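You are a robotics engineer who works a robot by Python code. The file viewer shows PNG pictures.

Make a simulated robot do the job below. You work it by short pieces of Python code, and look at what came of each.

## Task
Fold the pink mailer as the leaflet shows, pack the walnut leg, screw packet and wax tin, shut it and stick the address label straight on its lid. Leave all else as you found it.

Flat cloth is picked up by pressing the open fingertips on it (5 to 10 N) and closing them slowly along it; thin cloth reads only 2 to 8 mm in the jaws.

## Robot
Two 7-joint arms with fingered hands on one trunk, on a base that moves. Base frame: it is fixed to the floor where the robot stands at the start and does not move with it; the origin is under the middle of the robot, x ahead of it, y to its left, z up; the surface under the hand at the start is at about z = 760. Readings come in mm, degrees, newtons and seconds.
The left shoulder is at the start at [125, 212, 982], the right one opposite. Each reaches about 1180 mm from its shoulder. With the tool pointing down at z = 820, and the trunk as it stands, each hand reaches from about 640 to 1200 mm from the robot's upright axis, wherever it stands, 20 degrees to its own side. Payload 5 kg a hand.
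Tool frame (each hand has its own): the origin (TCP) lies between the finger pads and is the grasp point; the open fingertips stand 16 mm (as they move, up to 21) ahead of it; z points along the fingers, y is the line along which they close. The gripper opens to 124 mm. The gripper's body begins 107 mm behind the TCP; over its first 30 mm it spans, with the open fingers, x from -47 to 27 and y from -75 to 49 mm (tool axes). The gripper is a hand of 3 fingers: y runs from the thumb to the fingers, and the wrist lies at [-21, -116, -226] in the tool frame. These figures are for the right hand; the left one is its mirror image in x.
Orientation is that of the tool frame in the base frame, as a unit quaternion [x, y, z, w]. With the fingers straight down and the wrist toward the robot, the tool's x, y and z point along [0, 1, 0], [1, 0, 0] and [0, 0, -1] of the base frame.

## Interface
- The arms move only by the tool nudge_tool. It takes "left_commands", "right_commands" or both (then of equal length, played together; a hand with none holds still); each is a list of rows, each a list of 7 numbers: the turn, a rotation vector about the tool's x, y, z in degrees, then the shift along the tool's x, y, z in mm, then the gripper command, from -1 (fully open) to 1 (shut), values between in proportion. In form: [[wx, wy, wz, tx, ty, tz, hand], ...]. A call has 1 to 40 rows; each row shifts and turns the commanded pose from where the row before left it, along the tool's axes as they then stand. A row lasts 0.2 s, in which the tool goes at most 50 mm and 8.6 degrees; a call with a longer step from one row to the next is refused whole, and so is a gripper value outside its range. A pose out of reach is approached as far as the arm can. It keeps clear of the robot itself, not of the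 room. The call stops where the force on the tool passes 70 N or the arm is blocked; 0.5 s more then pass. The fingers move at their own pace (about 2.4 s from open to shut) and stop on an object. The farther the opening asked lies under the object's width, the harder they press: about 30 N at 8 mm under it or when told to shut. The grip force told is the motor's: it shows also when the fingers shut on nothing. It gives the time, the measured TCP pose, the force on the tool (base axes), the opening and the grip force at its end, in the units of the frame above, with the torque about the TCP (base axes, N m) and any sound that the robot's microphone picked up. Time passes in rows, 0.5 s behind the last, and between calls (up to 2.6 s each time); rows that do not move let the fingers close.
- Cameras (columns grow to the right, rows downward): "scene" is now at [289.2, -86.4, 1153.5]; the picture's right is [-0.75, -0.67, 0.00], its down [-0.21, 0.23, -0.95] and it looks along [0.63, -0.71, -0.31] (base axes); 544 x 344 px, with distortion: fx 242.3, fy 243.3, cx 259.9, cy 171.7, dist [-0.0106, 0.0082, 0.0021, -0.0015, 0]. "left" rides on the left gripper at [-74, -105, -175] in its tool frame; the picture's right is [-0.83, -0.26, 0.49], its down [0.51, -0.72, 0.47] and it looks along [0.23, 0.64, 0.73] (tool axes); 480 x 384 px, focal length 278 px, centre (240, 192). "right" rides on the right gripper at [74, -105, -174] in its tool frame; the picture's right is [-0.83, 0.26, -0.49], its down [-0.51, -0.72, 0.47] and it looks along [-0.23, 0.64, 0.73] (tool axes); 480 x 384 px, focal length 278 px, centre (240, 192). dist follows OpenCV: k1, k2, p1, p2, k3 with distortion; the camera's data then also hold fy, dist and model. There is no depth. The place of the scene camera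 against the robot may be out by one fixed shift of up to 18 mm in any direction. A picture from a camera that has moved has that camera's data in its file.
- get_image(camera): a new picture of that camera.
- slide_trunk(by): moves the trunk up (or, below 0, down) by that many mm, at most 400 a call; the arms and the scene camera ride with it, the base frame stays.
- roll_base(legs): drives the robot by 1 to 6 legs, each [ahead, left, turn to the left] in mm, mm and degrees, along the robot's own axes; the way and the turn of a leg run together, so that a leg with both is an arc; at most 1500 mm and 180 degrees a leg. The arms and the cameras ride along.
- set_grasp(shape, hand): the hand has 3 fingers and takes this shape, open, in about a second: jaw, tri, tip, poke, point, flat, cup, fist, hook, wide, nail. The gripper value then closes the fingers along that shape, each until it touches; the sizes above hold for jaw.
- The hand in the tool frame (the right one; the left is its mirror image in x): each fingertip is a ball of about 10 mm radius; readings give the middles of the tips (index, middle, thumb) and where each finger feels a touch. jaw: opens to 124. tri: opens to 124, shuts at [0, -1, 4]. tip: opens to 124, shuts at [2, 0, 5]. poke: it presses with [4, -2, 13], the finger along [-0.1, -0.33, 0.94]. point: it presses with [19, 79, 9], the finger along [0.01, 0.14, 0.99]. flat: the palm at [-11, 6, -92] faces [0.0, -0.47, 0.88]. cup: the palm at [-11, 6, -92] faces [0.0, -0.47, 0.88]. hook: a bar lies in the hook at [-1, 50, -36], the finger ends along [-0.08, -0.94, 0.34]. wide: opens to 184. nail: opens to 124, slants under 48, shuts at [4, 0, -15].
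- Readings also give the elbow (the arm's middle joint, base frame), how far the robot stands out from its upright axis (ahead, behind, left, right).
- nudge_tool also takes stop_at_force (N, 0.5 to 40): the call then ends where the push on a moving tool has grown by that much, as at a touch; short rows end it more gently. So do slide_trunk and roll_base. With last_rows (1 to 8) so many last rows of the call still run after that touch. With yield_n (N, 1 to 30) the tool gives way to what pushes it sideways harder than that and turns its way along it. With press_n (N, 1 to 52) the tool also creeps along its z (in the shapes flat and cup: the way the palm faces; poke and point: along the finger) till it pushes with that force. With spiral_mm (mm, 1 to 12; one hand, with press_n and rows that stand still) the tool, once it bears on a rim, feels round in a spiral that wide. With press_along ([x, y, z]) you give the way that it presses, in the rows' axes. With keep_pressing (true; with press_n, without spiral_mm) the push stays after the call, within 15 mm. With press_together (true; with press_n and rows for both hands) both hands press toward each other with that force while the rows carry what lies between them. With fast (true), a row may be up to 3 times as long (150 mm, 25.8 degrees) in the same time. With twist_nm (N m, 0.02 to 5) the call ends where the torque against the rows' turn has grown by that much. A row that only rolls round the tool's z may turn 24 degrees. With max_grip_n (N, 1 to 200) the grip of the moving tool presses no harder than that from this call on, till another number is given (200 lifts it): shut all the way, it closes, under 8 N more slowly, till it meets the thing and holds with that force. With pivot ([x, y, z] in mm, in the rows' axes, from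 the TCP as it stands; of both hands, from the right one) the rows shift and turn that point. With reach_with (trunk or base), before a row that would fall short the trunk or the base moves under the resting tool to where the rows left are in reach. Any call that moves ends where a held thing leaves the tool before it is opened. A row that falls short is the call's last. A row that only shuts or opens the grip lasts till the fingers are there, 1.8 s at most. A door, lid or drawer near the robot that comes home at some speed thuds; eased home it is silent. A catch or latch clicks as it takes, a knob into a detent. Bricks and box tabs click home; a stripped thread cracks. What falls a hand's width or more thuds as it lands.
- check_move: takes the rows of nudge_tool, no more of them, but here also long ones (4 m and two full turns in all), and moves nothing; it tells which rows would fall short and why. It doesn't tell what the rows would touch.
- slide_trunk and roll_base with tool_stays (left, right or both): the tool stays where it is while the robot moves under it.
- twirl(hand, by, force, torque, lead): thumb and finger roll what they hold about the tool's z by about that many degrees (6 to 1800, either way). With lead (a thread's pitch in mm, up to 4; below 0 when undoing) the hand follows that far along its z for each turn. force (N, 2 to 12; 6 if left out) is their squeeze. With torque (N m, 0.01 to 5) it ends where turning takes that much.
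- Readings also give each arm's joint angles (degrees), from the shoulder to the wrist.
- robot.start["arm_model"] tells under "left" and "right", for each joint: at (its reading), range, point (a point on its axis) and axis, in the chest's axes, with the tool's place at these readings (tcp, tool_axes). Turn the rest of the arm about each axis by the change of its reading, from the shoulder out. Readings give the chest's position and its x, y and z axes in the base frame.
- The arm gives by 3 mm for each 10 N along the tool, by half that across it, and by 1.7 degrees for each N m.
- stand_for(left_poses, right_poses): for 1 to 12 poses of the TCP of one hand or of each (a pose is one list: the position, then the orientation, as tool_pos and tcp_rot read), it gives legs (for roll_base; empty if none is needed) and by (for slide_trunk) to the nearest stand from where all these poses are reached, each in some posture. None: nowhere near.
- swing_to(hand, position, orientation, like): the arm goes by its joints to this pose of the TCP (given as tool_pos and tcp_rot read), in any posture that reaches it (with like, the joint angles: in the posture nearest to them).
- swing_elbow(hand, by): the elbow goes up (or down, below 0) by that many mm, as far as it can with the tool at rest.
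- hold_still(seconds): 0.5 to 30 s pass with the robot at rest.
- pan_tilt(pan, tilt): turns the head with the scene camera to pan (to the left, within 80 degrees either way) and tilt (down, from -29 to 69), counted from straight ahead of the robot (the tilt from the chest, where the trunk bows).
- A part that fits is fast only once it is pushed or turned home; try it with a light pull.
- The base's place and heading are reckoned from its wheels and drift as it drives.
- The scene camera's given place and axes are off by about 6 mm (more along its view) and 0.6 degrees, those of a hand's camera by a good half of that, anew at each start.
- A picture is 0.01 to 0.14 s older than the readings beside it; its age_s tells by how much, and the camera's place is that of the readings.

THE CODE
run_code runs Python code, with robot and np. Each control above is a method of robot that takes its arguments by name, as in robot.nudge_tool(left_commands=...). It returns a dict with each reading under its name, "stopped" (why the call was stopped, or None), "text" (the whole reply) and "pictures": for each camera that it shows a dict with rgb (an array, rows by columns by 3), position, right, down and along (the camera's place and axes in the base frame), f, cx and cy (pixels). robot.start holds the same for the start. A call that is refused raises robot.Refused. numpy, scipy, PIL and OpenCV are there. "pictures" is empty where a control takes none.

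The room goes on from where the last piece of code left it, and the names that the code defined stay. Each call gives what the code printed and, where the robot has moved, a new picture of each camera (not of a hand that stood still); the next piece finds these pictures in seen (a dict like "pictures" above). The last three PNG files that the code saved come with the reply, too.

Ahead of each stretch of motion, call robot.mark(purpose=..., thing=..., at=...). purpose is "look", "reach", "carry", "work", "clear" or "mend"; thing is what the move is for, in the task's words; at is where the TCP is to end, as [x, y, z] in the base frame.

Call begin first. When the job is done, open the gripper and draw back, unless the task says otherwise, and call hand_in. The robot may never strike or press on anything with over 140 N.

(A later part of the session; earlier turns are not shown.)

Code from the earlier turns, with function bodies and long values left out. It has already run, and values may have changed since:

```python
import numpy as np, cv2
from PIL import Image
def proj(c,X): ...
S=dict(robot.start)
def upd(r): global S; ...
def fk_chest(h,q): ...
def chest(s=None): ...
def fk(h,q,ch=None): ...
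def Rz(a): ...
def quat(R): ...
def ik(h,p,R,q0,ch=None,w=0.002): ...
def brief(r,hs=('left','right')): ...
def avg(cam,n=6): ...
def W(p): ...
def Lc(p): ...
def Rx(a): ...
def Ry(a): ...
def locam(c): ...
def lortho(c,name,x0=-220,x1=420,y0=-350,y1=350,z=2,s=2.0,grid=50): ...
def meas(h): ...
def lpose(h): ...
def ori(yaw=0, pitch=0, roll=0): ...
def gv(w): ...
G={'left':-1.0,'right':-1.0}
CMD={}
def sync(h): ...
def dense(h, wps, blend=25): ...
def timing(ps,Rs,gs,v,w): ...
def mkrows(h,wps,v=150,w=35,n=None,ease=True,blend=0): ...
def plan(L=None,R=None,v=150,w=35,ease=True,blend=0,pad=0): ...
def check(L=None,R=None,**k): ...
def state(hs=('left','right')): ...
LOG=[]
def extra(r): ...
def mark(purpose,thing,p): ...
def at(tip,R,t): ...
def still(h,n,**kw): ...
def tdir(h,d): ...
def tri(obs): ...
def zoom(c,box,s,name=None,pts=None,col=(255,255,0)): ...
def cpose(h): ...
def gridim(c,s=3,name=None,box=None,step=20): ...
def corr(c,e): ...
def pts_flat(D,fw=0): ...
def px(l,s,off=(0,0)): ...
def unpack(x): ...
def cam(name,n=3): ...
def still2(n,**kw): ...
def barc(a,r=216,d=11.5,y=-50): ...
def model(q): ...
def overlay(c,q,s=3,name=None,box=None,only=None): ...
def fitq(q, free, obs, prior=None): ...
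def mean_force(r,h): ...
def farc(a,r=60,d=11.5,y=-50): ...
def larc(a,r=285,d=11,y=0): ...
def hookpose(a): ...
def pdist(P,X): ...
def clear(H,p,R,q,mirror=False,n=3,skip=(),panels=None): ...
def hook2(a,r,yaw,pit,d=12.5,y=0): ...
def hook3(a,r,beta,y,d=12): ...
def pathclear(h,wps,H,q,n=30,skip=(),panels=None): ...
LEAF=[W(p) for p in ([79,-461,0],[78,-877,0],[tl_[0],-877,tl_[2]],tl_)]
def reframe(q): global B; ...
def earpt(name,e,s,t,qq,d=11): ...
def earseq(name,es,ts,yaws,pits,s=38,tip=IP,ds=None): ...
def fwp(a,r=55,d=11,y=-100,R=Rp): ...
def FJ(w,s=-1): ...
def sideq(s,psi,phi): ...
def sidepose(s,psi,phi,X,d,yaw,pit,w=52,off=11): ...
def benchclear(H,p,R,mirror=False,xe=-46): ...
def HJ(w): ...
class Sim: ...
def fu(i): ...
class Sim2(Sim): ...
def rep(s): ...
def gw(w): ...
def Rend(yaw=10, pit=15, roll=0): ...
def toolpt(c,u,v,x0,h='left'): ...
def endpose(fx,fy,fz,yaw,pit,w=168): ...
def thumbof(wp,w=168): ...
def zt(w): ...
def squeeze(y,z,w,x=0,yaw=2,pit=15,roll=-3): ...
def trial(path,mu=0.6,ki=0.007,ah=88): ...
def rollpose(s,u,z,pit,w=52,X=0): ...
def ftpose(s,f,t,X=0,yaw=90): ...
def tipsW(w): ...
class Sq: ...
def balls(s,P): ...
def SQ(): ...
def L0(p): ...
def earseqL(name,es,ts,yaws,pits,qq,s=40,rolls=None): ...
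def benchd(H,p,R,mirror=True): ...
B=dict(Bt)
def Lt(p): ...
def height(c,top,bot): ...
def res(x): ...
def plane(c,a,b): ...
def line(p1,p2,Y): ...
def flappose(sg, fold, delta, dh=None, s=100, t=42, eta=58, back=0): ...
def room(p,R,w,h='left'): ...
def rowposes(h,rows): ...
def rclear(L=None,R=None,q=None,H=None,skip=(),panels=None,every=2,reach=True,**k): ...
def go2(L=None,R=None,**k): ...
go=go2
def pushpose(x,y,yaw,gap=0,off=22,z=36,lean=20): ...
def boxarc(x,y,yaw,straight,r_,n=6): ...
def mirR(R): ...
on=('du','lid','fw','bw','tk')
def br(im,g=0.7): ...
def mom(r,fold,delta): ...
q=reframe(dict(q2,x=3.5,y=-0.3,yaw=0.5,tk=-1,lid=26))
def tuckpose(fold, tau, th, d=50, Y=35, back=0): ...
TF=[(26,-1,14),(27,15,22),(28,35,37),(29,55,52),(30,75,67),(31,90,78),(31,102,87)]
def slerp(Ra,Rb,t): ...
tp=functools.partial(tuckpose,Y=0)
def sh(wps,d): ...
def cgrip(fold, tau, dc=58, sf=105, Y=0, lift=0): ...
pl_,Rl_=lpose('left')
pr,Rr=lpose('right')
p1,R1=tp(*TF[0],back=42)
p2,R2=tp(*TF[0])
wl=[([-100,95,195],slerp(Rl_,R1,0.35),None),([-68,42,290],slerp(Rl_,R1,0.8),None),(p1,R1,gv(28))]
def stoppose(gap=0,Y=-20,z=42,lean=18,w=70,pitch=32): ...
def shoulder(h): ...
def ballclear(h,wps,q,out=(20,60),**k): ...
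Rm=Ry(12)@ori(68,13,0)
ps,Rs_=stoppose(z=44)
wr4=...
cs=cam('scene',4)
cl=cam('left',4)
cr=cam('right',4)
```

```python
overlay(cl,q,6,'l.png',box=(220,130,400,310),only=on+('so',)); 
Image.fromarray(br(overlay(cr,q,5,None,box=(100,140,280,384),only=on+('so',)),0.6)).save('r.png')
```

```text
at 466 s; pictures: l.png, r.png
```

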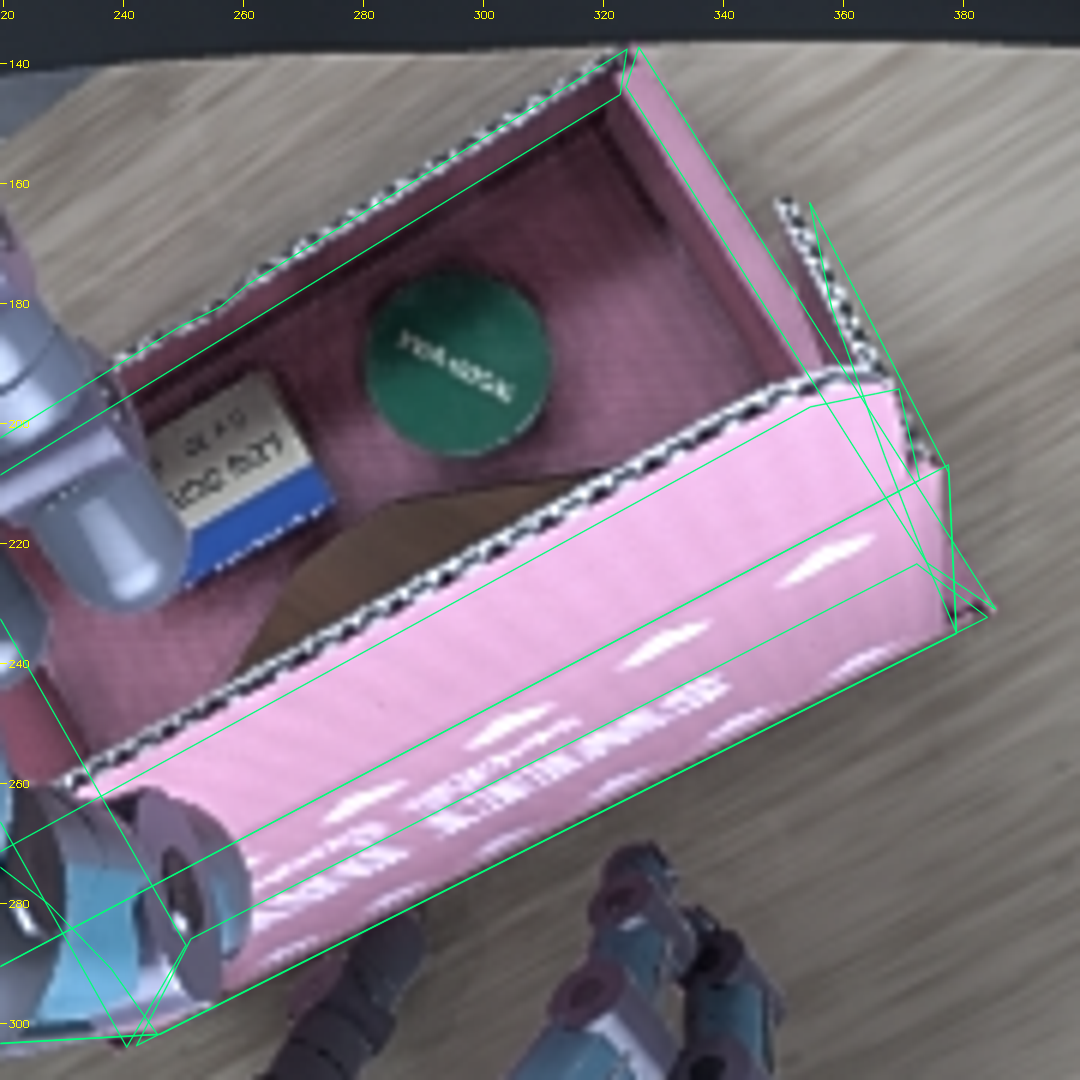

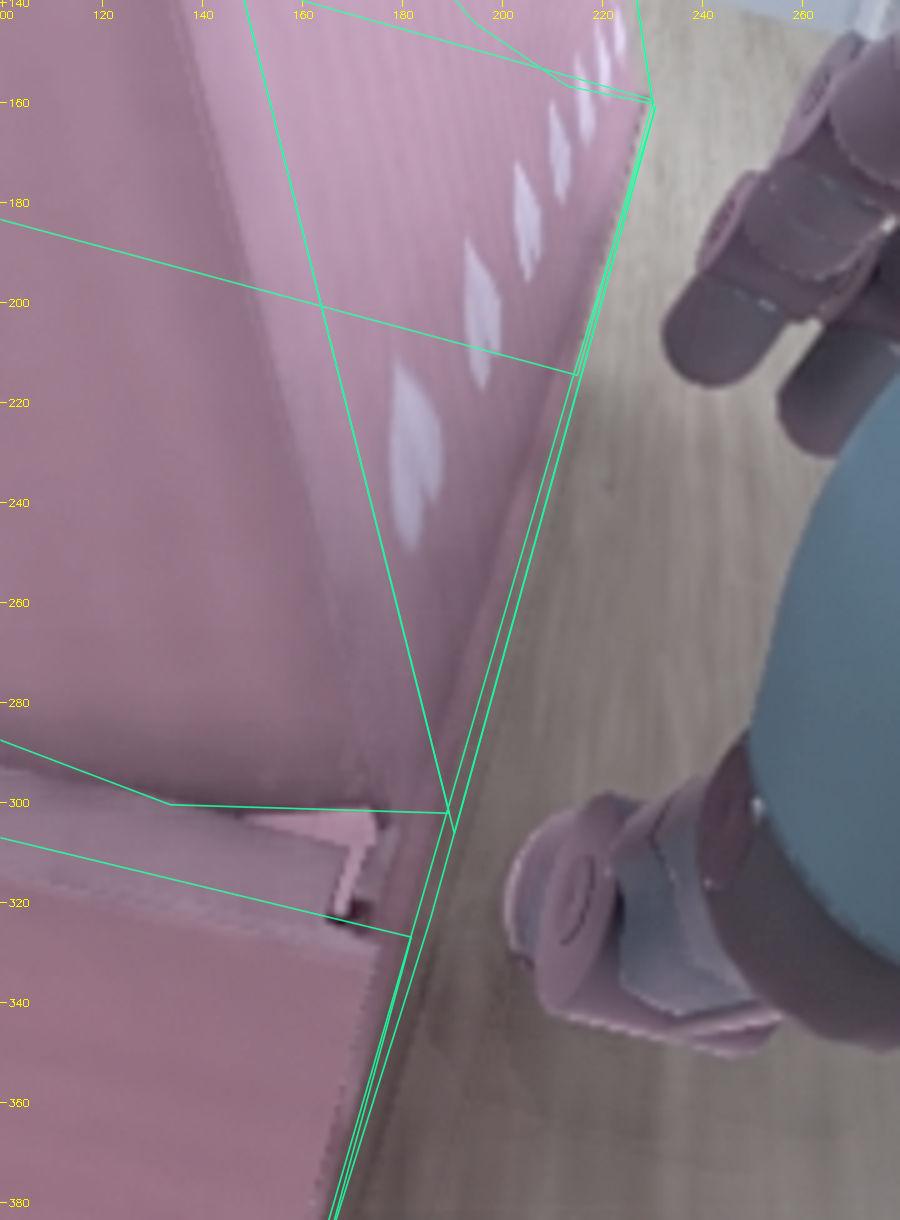

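```python
q=reframe(dict(q,x=-1.8,y=-0.5,lid=25.8,tk=0))
TF[0]=(25.8,0,11)
p2,R2=tp(*TF[0]); ps,Rs_=stoppose(z=44)
offL=Lc(CMD['left'][0])-lpose('left')[0]; offR=Lc(CMD['right'][0])-lpose('right')[0]; print(offL,offR)
mark('reach','tuck flap',p2)
r=go(L=[(tp(*TF[0],back=22)[0]+offL*0.6,R2,None),(p2+offL*0.6,R2,None)],R=[(ps+offR*0.6,Rs_,None)],v=45,pad=1)
cl=cam('left',3); overlay(cl,q,5,'l.png',box=(180,140,400,320),only=on);cr=cam('right',3); Image.fromarray(br(gridim(cr,4,None,(140,150,300,384)),0.6)).save('r.png')
```

```text
[ 3.01392237 -1.02496328 -0.10178642] [ 1.71814941 -1.41238982  0.83722561]
left err [-2.5 -0.  -0. ] ang 0.3
right err [-1.4 -0.8 -0.2] ang 0.2
t 467.8 stopped None
left: p=[-5.9, 1.4, 265.6] z=[0.58, -0.0, -0.82] y=[-0.82, 0.0, -0.58] F=[0.1, -0.4, -0.3] w=27.7 gf=0.2
   tips=[[-21.3, 9.2, 248.1], [-22.3, -14.4, 247.8], [16.8, 2.4, 277.4]] J=[122, 29, -79, 102, 95, -101, -104] el=[-186.0, 390.0, 434.0]
right: p=[97.1, -23.4, 46.3] z=[-0.3, 0.51, -0.81] y=[0.1, 0.86, 0.5] F=[1.4, -0.3, 0.2] w=69.4 gf=0.1
   tips=[[90.9, 16.5, 67.2], [116.1, 18.1, 59.2], [91.3, -60.8, 20.2]] J=[88, 20, -51, 53, 120, -81, -68] el=[-248.0, -365.0, 188.0]
  >> right_touch: [-, -, [8.8, -46.8, 7.7]]
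  >> left joints allow a turn about the tool's z of: [100.0, -260.0]
  >> right joints allow a turn about the tool's z of: [220.0, -40.0]
at 468 s; pictures: scene, right, left, l.png, r.png
```

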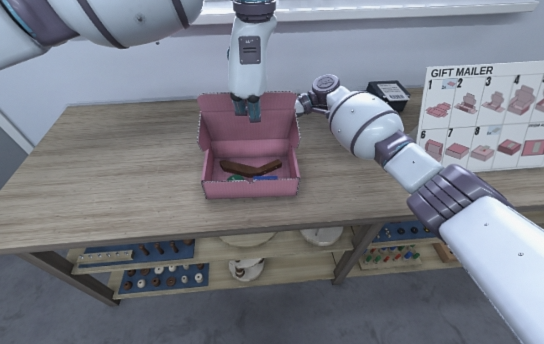

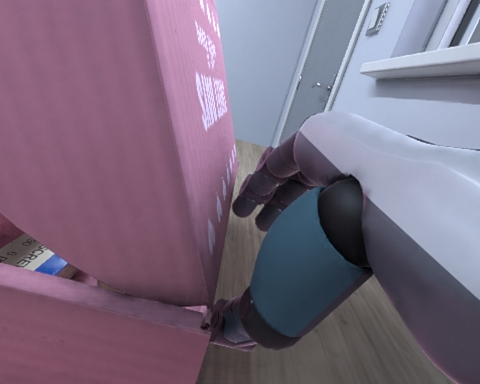

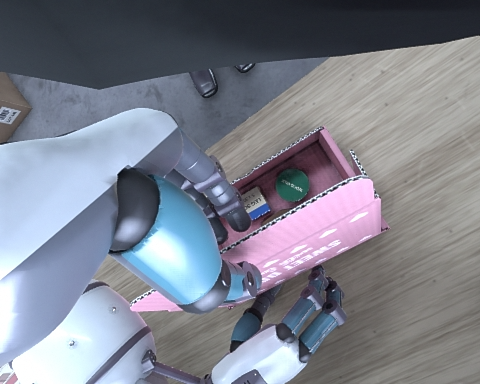

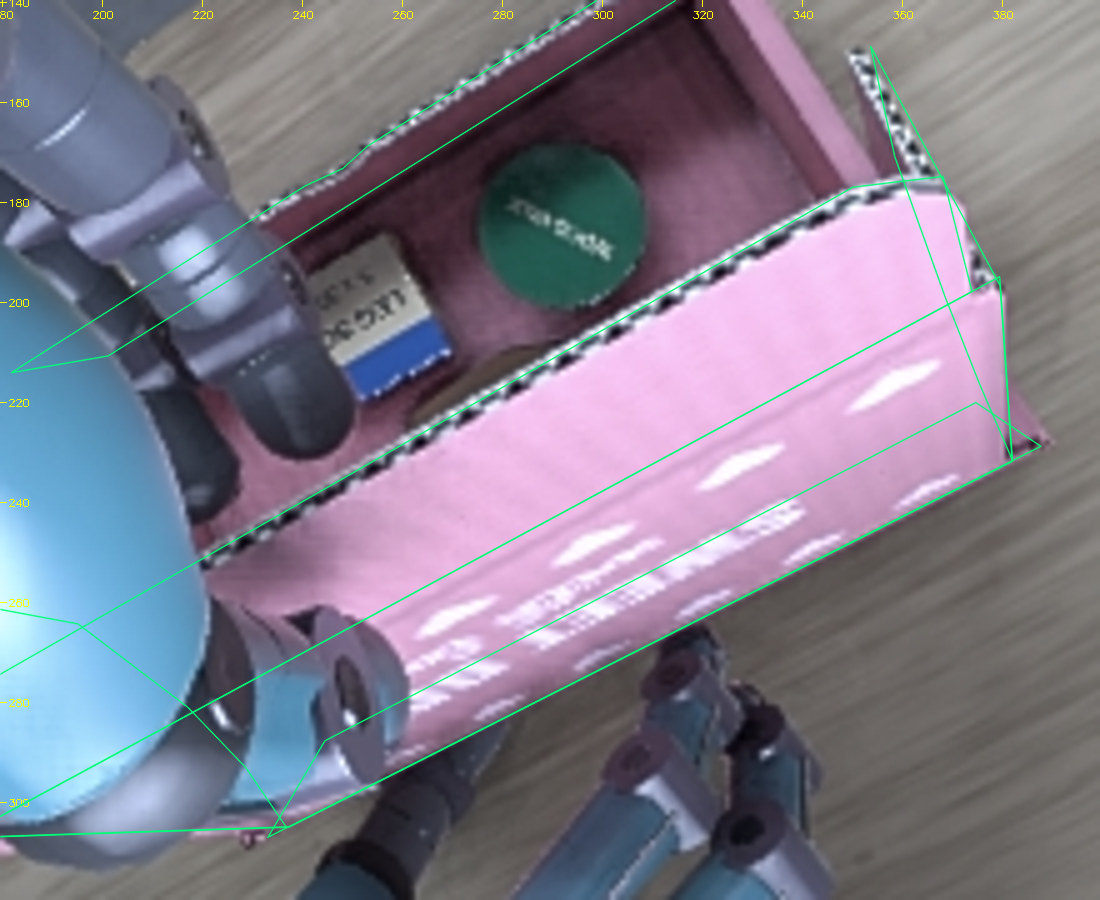

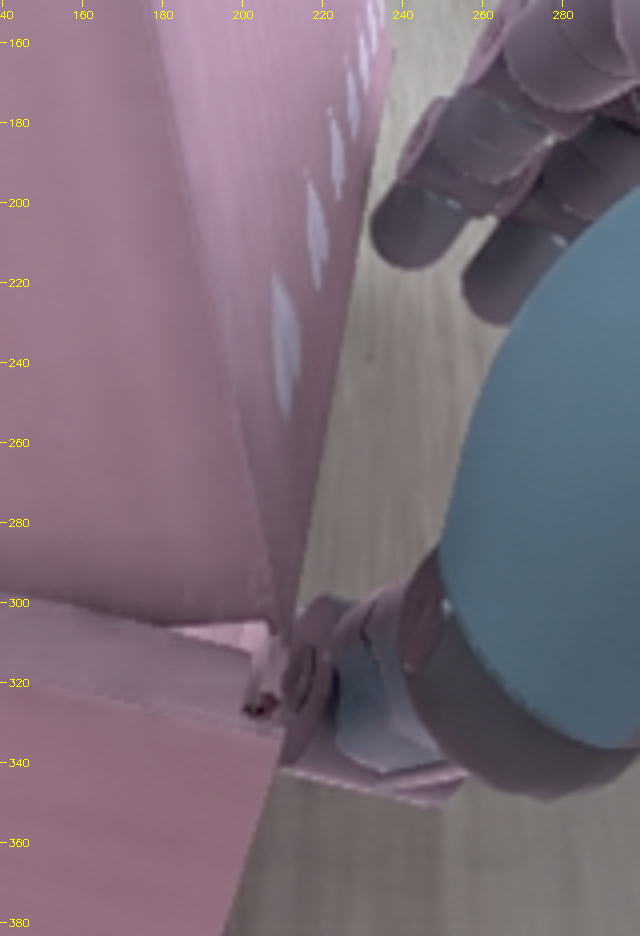

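```python
offL=Lc(CMD['left'][0])-lpose('left')[0]
p3,R3=tp(26,0,4)
mark('work','tuck flap',tp(31,102,87)[0])
r=go(L=[(p3+offL*0.7,R3,gv(16))],v=40,w=15,pad=1,max_grip_n=22)
G['left']=1.0
r=upd(robot.nudge_tool(left_commands=[[0,0,0,0,0,0,1.0]]*3,max_grip_n=22)); LOG.append(r); state(('left',)); extra(r)
cs=cam('scene',4); cl=cam('left',3); overlay(cl,q,5,'l.png',box=(180,110,400,320),only=on); overlay(cs,q,6,'s.png',box=(180,70,330,210),only=on)
```

```text
left err [-1.9 -0.2  1. ] ang 0.2
t 469.0 stopped None
left: p=[-5.5, 1.8, 266.7] z=[0.48, -0.0, -0.88] y=[-0.88, 0.0, -0.48] F=[-0.4, -0.1, 1.0] w=17.6 gf=0.0
   tips=[[-16.3, 10.0, 258.4], [-18.6, -13.8, 255.1], [8.0, 2.5, 271.6]] J=[124, 28, -81, 97, 102, -102, -107] el=[-182.0, 383.0, 446.0]
  >> left_touch: [-, -, [-1.2, -3.6, 0.7]]
  >> left joints allow a turn about the tool's z of: [90.0, -200.0]
left: p=[-5.4, 1.9, 266.4] z=[0.48, -0.0, -0.88] y=[-0.88, 0.0, -0.48] F=[0.3, 0.2, 0.5] w=1.4 gf=22.4
   tips=[[-7.8, 8.7, 260.5], [-7.8, -12.2, 260.2], [8.5, 2.1, 269.9]] J=[124, 28, -81, 97, 102, -102, -107] el=[-182.0, 383.0, 446.0]
  >> left_mean force: [-0.11, 0.0, -0.01]
  >> left_touch: [[-6.4, -2.0, 4.0], [14.4, -2.4, 5.2], [0.2, -4.7, 1.6]]
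  >> right_mean force: [0.16, -0.14, 0.19]
  >> left joints allow a turn about the tool's z of: [90.0, -200.0]
at 471 s; pictures: scene, left, l.png, s.png
```

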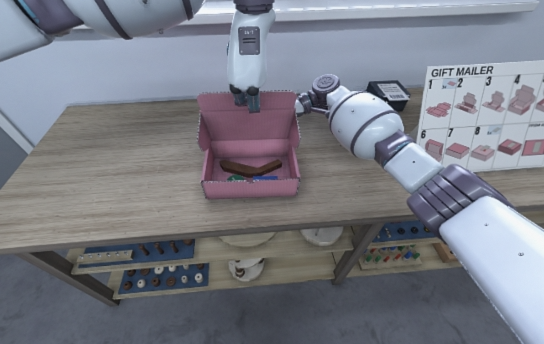

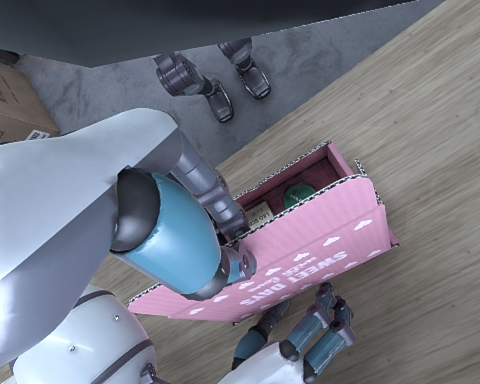

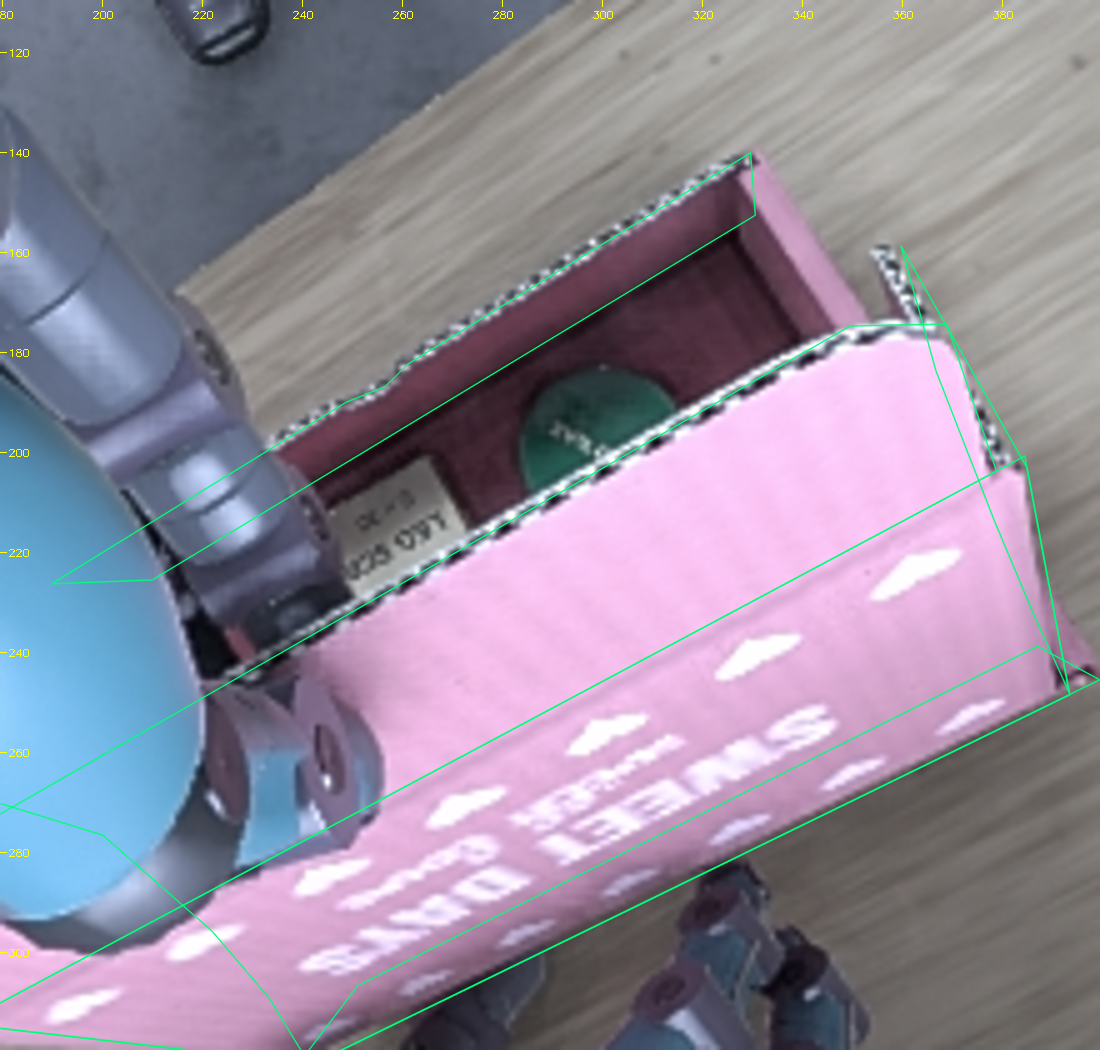

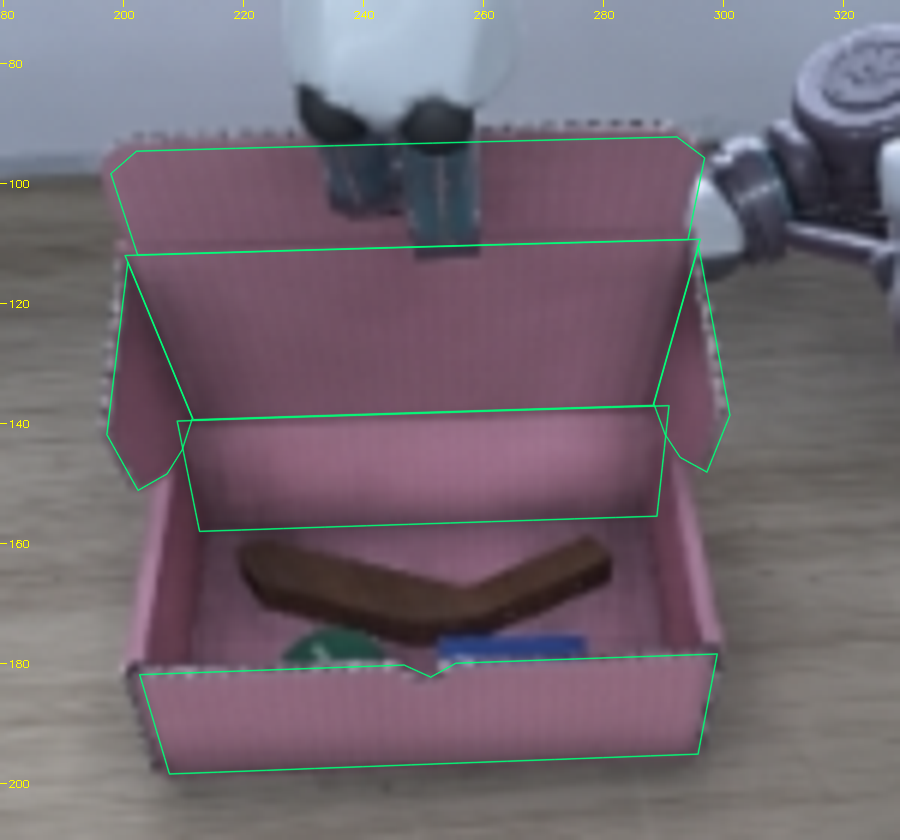

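```python
def tp(fold,tau,th,d=51,Y=0,back=0,off=(2,-3.0,4.3)):
    F=model(dict(q,lid=fold,tk=tau))[1]['tk']; Fh=model(dict(q,lid=fold,tk=th))[1]['tk']
    z=-Fh[:3,0]; y=Fh[:3,2]; R=np.array([np.cross(y,z),y,z]).T
    P=(F@np.array([d+back,Y,0,1]))[:3]
    return (P-R@np.array(off),R)
TF=[(26.5,10,12),(27.5,22,22),(28.5,35,34),(29,48,45),(29.5,62,57),(30,76,68)]
wf=[tp(*t)+(1,) for t in TF]
print(wf[0][0],Lc(CMD['left'][0]))
r=go(L=wf,v=60,w=22,blend=0.12,pad=2)
qe=dict(q,lid=30,tk=76)
cs=cam('scene',4); cl=cam('left',3); cr=cam('right',3); overlay(cl,qe,2,'l.png',only=on); overlay(cs,qe,6,'s.png',box=(180,70,330,210),only=on); overlay(cr,qe,2,'r.png',only=on);
```

```text
[-17.90725536   2.         259.04449   ] [ -3.57195408   2.00025789 265.6510301 ]
left err [-1.9  0.6  3.9] ang 0.6
t 474.5 stopped None
left: p=[-47.3, 2.6, 199.1] z=[0.99, -0.0, 0.12] y=[0.12, -0.01, -0.99] F=[1.6, 1.1, 5.1] w=0.1 gf=22.3
   tips=[[-41.8, 10.7, 195.7], [-42.4, -11.6, 194.8], [-45.5, 2.9, 213.3]] J=[117, 30, -107, 133, 18, -98, -71] el=[-192.0, 404.0, 382.0]
  >> left_mean force: [2.22, -0.24, 6.08]
  >> left_touch: [[-7.5, -2.9, 3.1], [15.3, -3.8, 3.9], [0.2, -6.3, 4.2]]
  >> right_mean force: [0.53, -0.01, 0.17]
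  >> left joints allow a turn about the tool's z of: [80.0, -340.0]
at 475 s; pictures: scene, left, l.png, s.png, r.png
```

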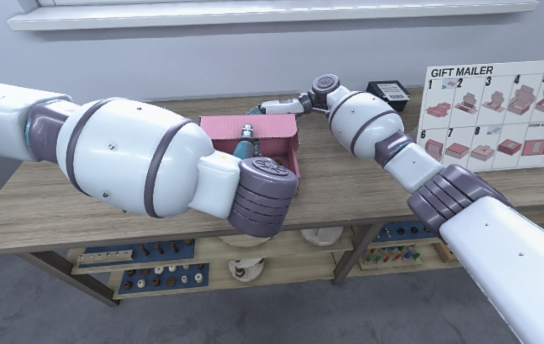

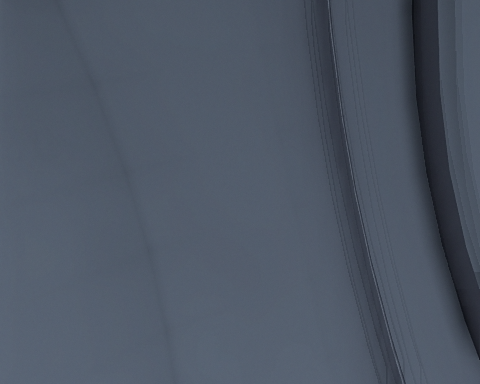

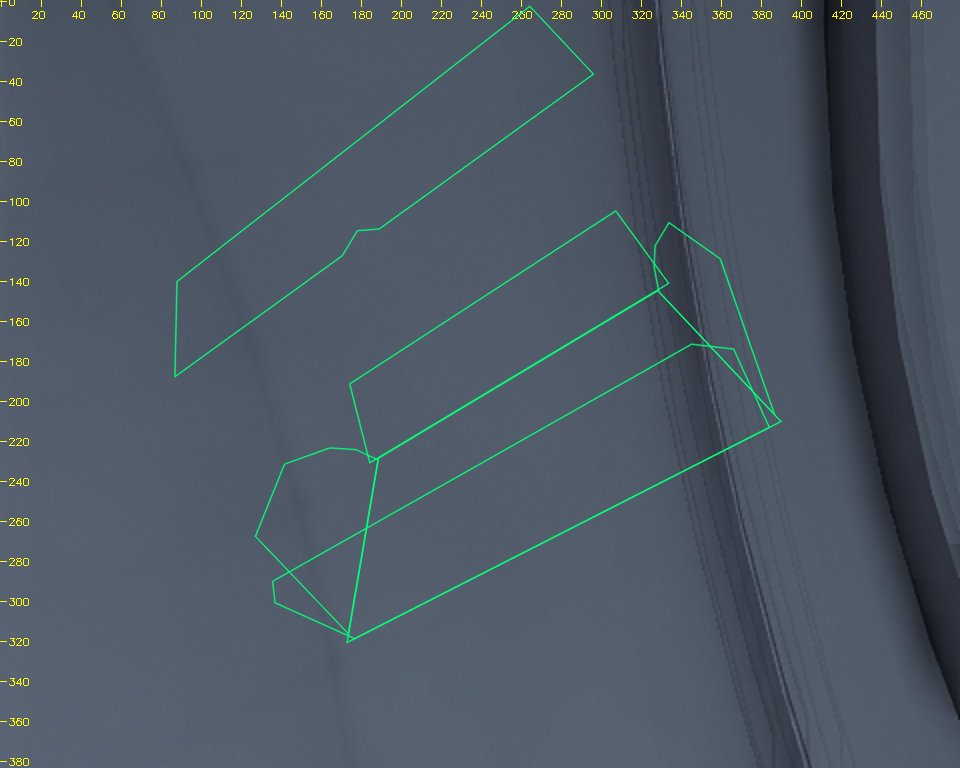

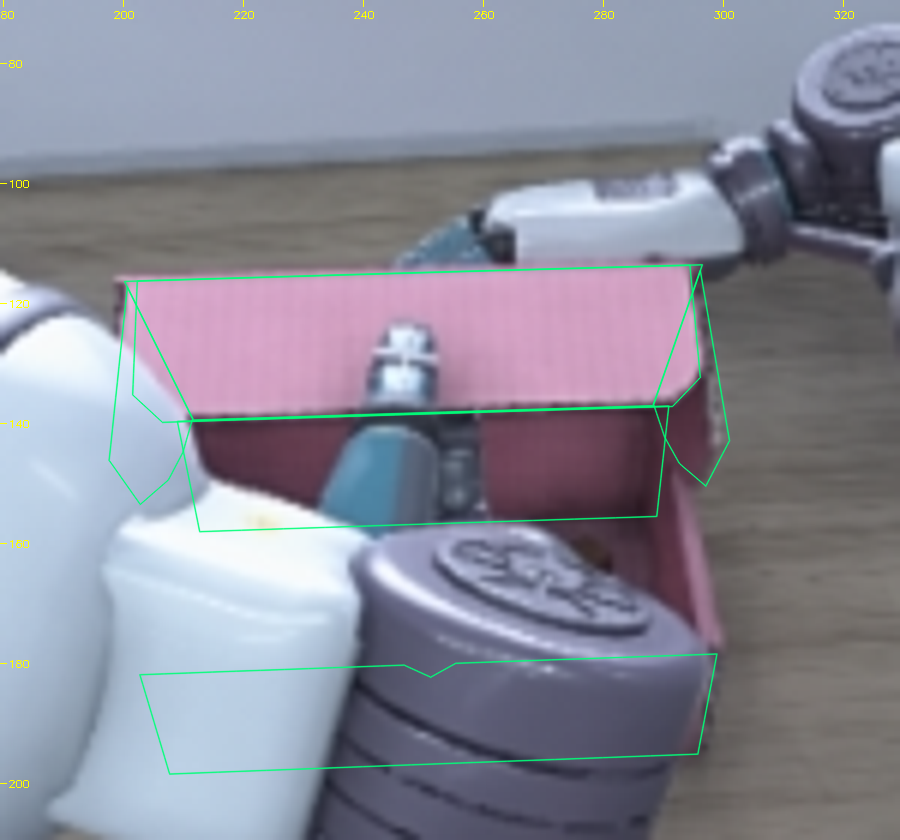

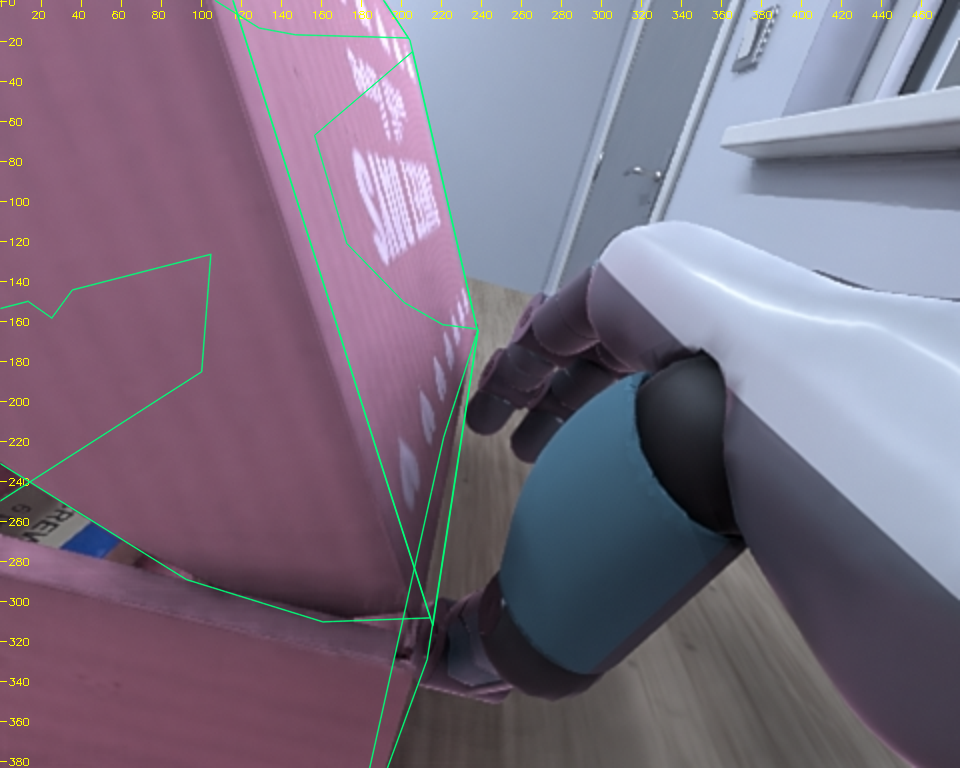

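```python
Ri=Rz(-B['yaw']); F=Ri@np.array(S['left_mean force']); Tq=Ri@np.array(S['left_ft_torque'])*1000
p_,R_=lpose('left'); print(F.round(1),Tq.round(), 'line through',(p_+np.cross(F,Tq)/(F@F)).round(),'axial',(Tq@F)/np.linalg.norm(F))
print('about hinge',(Tq+np.cross(p_-np.array([81,0,77]),F))[1])
cr=cam('right',6); Image.fromarray(br(gridim(cr,5,None,(0,220,240,384)),0.6)).save('r.png')
print('cam',p_+R_@np.array([-74,-105,-175]),'wrist',p_+R_@np.array([21,-116,-226]))
```

```text
[2.2 0.  6.1] [ 21. -88. -20.] line through [-35.   7. 194.] axial -12.011609135184877
about hinge 964.4145782980249
cam [-233.53762725   77.58513174  281.61938034] wrist [-285.62743864  -17.29793483  287.1741286 ]
at 475 s; pictures: r.png
```

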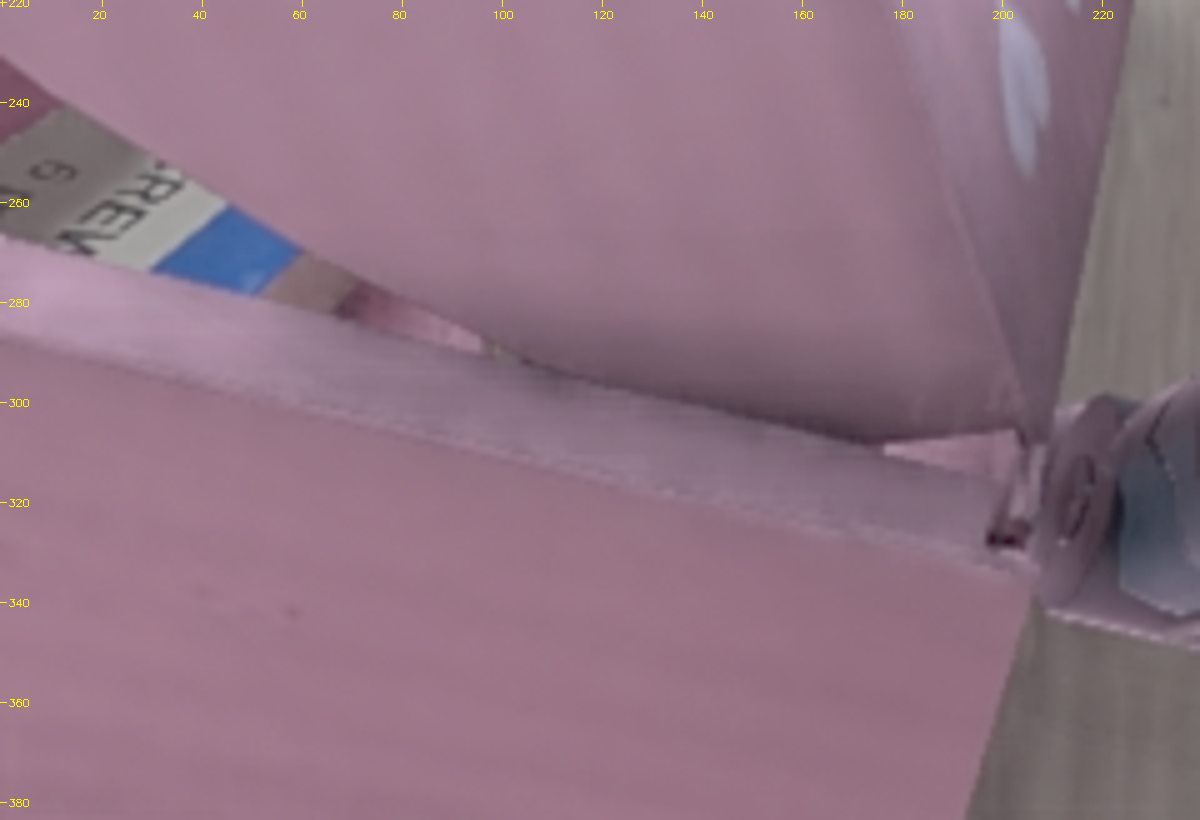

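```python
for f,t_,th in [(29,88,77),(29,100,86),(33,95,81),(37,88,75),(41,80,68),(45,70,60),(49,58,52),(55,55,50)]:
    p_,R_=tp(f,t_,th); print((f,t_,th),p_.round(),R_[:,2].round(2),clear(HJ(3),p_,R_,dict(q,lid=f,tk=t_),mirror=True,n=3,skip=('it','mt','tt')))
check(L=[tp(*t)+(1,) for t in [(29,88,77),(29,100,86),(33,95,81),(37,88,75),(41,80,68),(45,70,60),(49,58,52),(55,55,50)]],v=60,w=22)
cs=cam('scene',10); Image.fromarray(br(gridim(cs,10,None,(190,105,310,200),step=10),0.8)).save('s.png')
```

```text
(29, 88, 77) [-39.   2. 187.] [ 0.97 -0.    0.25] [(22, 'tk', 'tk'), (24, 'i1', 'tk'), (24, 'm1', 'tk')]
(29, 100, 86) [-33.   2. 177.] [ 0.92 -0.    0.4 ] [(16, 'mmcp', 'fw'), (16, 'imcp', 'fw'), (22, 'tk', 'tk')]
(33, 95, 81) [-43.   2. 173.] [ 0.92 -0.    0.38] [(21, 'mmcp', 'fw'), (21, 'imcp', 'fw'), (22, 'tk', 'tk')]
(37, 88, 75) [-53.   2. 169.] [ 0.94 -0.    0.35] [(17, 'i2', 'fw'), (17, 'm2', 'fw'), (22, 'tk', 'tk')]
(41, 80, 68) [-64.   2. 166.] [ 0.95 -0.    0.3 ] [(14, 'i2', 'fw'), (14, 'm2', 'fw'), (22, 'tk', 'tk')]
(45, 70, 60) [-75.   2. 164.] [ 0.97 -0.    0.23] [(20, 'i2', 'fw'), (20, 'm2', 'fw'), (21, 'tk', 'tk')]
(49, 58, 52) [-85.   2. 163.] [ 0.99 -0.    0.17] [(20, 'tk', 'tk'), (26, 'i1', 'tk'), (26, 'm1', 'tk')]
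(55, 55, 50) [-94.   2. 148.] [ 0.97 -0.    0.23] [(20, 'tk', 'tk'), (26, 'i1', 'fw'), (26, 'm1', 'fw')]
11 rows: every row is in reach
left fingertips at the last pose, as now bent (base frame): [[479.0, -898.0, 906.0], [476.0, -921.0, 905.0], [473.0, -906.0, 922.0]]
at 475 s; pictures: scene, s.png
```

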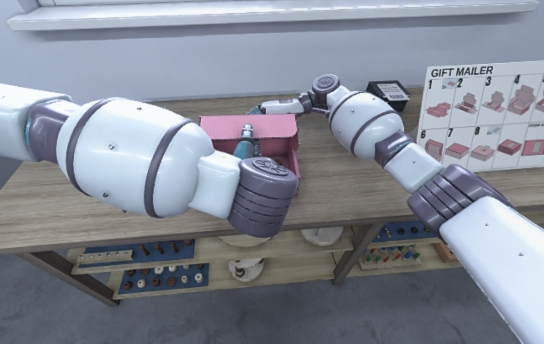

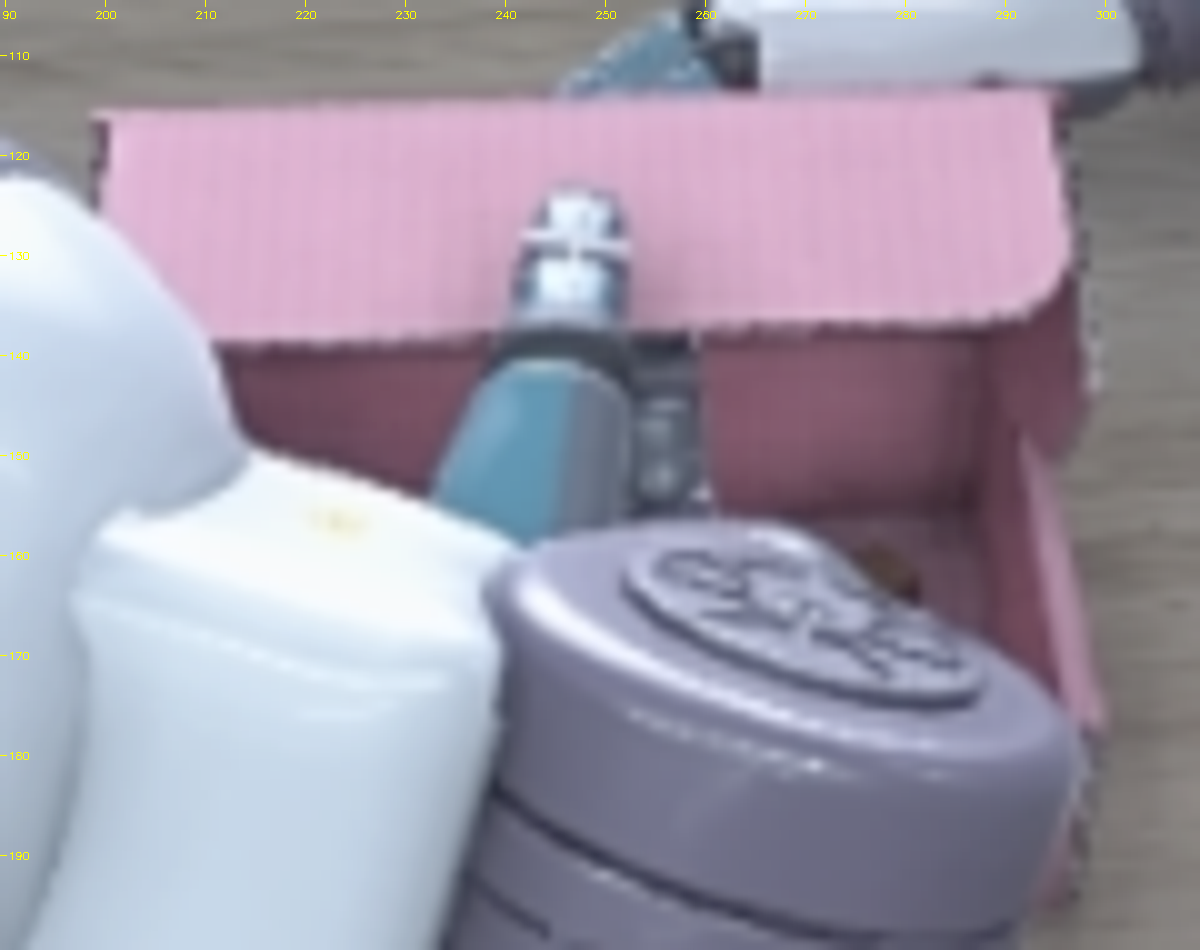

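```python
def lidmom():
    F=Ri@np.array(S.get('left_mean force',S['left_ft_force'])); Tq=Ri@np.array(S['left_ft_torque'])*1000; p_,R_=lpose('left')
    print('F',F.round(1),'T',Tq.round(),'hinge moment %.0f'%(Tq+np.cross(p_-np.array([81,0,77]),F))[1],'line',(p_+np.cross(F,Tq)/(F@F)).round(),'right F',(Ri@np.array(S.get('right_mean force',S['right_ft_force']))).round(1))
r=go(L=[tp(*t)+(1,) for t in [(30,88,77),(30,100,86)]],v=40,w=18,pad=3); lidmom()
qe=dict(q,lid=30,tk=100)
cs=cam('scene',6); cr=cam('right',3); overlay(cs,qe,8,'s.png',box=(180,90,320,210),only=on); Image.fromarray(br(overlay(cr,qe,4,None,box=(0,140,260,384),only=on),0.6)).save('r.png')
```

```text
left err [-4.1 -0.4  3.4] ang 0.4
t 476.4 stopped None
left: p=[-38.7, 1.6, 178.6] z=[0.91, -0.0, 0.42] y=[0.42, -0.0, -0.91] F=[1.6, 1.1, 5.8] w=0.4 gf=23.0
   tips=[[-32.4, 9.7, 177.0], [-32.3, -13.0, 176.8], [-41.4, 1.4, 191.8]] J=[114, 27, -118, 128, -7, -103, -66] el=[-185.0, 381.0, 353.0]
  >> left_mean force: [0.2, 1.11, 6.27]
  >> left_touch: [[-8.1, -2.2, 2.3], [15.2, -3.0, 3.7], [-0.1, -6.3, 3.7]]
  >> right_mean force: [0.5, 0.02, -0.27]
  >> right_touch: [-, -, [10.9, -47.1, 7.1]]
  >> left joints allow a turn about the tool's z of: [20.0, -260.0]
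F [0.1 1.1 6.3] T [  2. -91.  30.] hinge moment 666 line [-24.   2. 178.] right F [ 0.5  0.1 -0.3]
at 476 s; pictures: scene, left, s.png, r.png
```

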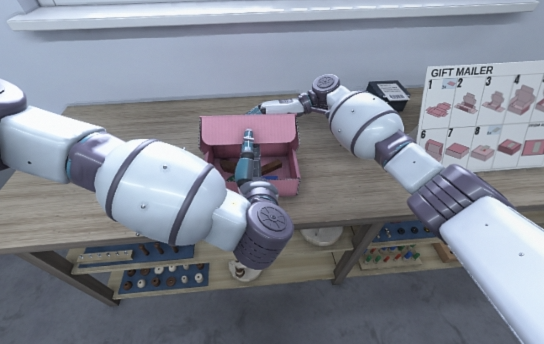

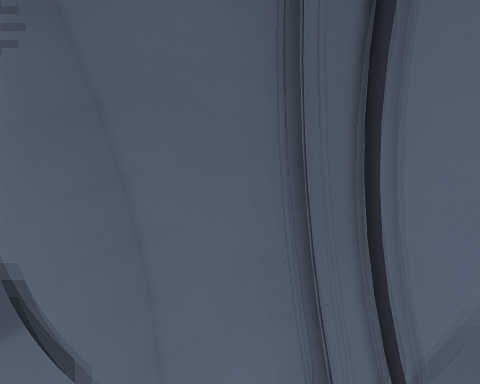

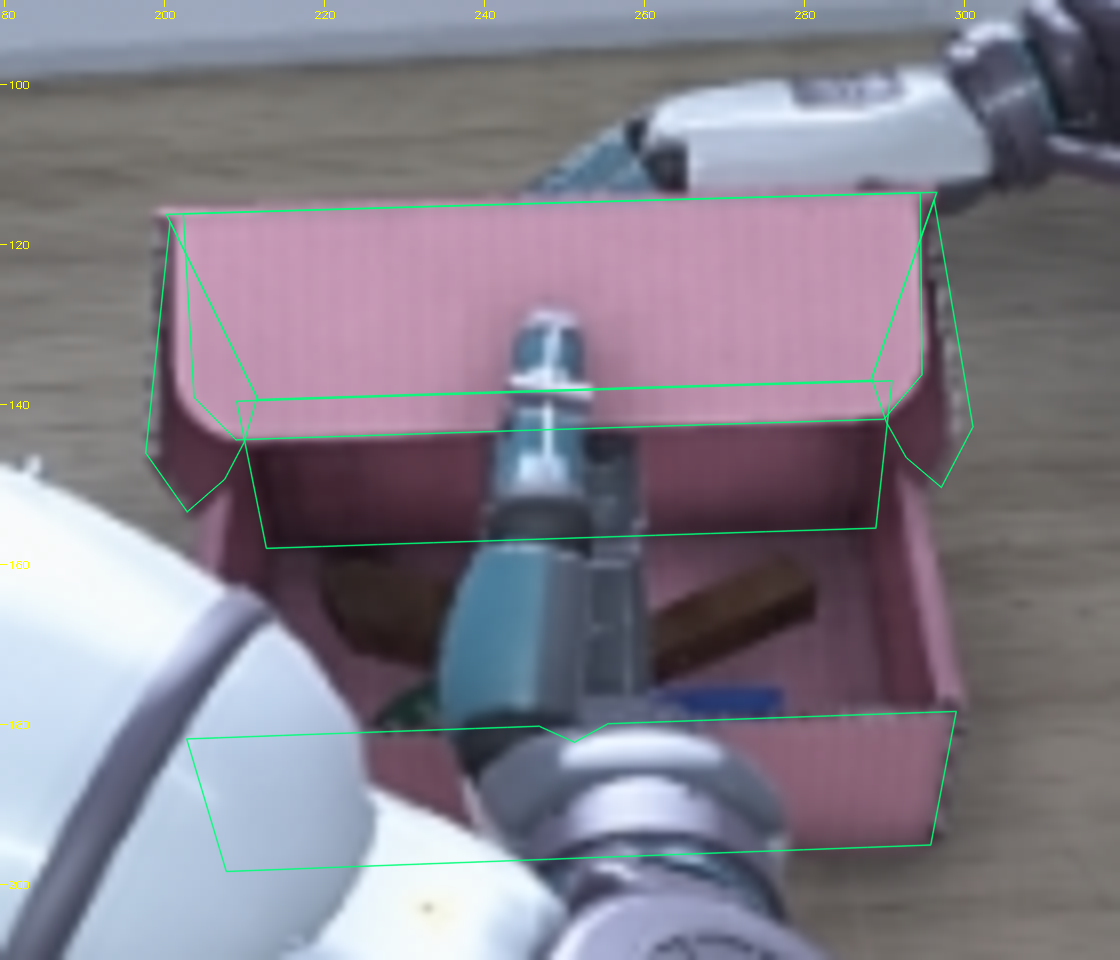

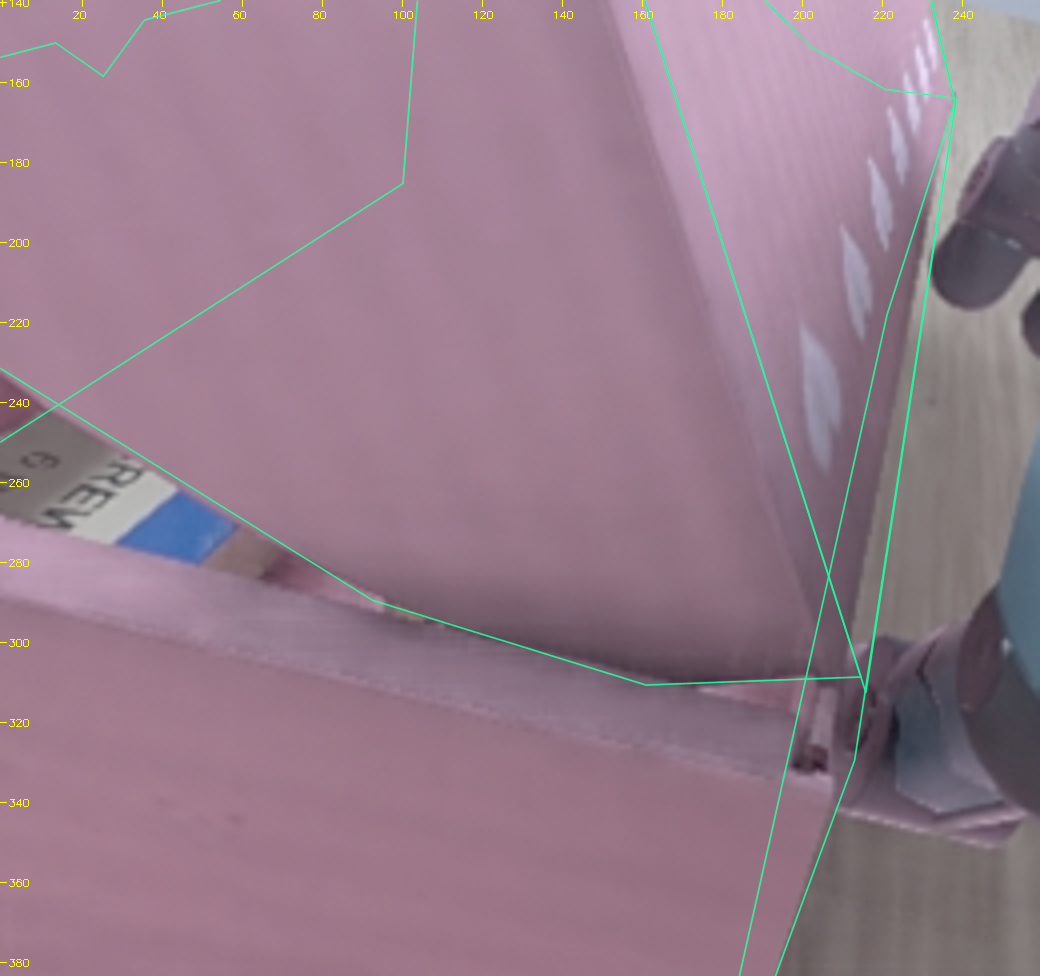

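```python
mark('work','lid',tp(49,58,52)[0])
r=go(L=[tp(*t)+(1,) for t in [(33,99,85),(36,94,80)]],v=20,w=10,pad=3,stop_at_force=8); lidmom()
qe=dict(q,lid=36,tk=94)
cs=cam('scene',6); cr=cam('right',3); overlay(cs,qe,8,'s.png',box=(180,90,320,210),only=on); Image.fromarray(br(overlay(cr,qe,4,None,box=(0,140,260,384),only=on),0.6)).save('r.png')
```

```text
left err [-4.8 -0.2  1.8] ang 0.7
t 478.4 stopped None
left: p=[-53.1, 1.8, 168.6] z=[0.91, -0.0, 0.42] y=[0.42, -0.01, -0.91] F=[-1.8, 1.5, 4.0] w=0.4 gf=22.3
   tips=[[-46.8, 9.8, 167.1], [-46.7, -13.7, 165.7], [-55.7, 2.2, 182.0]] J=[113, 26, -118, 129, -8, -105, -66] el=[-188.0, 374.0, 338.0]
  >> left_mean force: [-1.63, 1.37, 3.03]
  >> left_touch: [[-8.3, -2.3, 2.6], [16.3, -3.3, 2.6], [0.3, -5.8, 3.7]]
  >> right_mean force: [0.65, -0.05, -0.25]
  >> right_touch: [-, -, [10.1, -47.0, 7.3]]
  >> left joints allow a turn about the tool's z of: [20.0, -260.0]
F [-1.8  1.2  3. ] T [ 46. -45.  40.] hinge moment 198 line [-40.  17. 171.] right F [ 0.7  0.  -0.2]
at 478 s; pictures: scene, left, s.png, r.png
```

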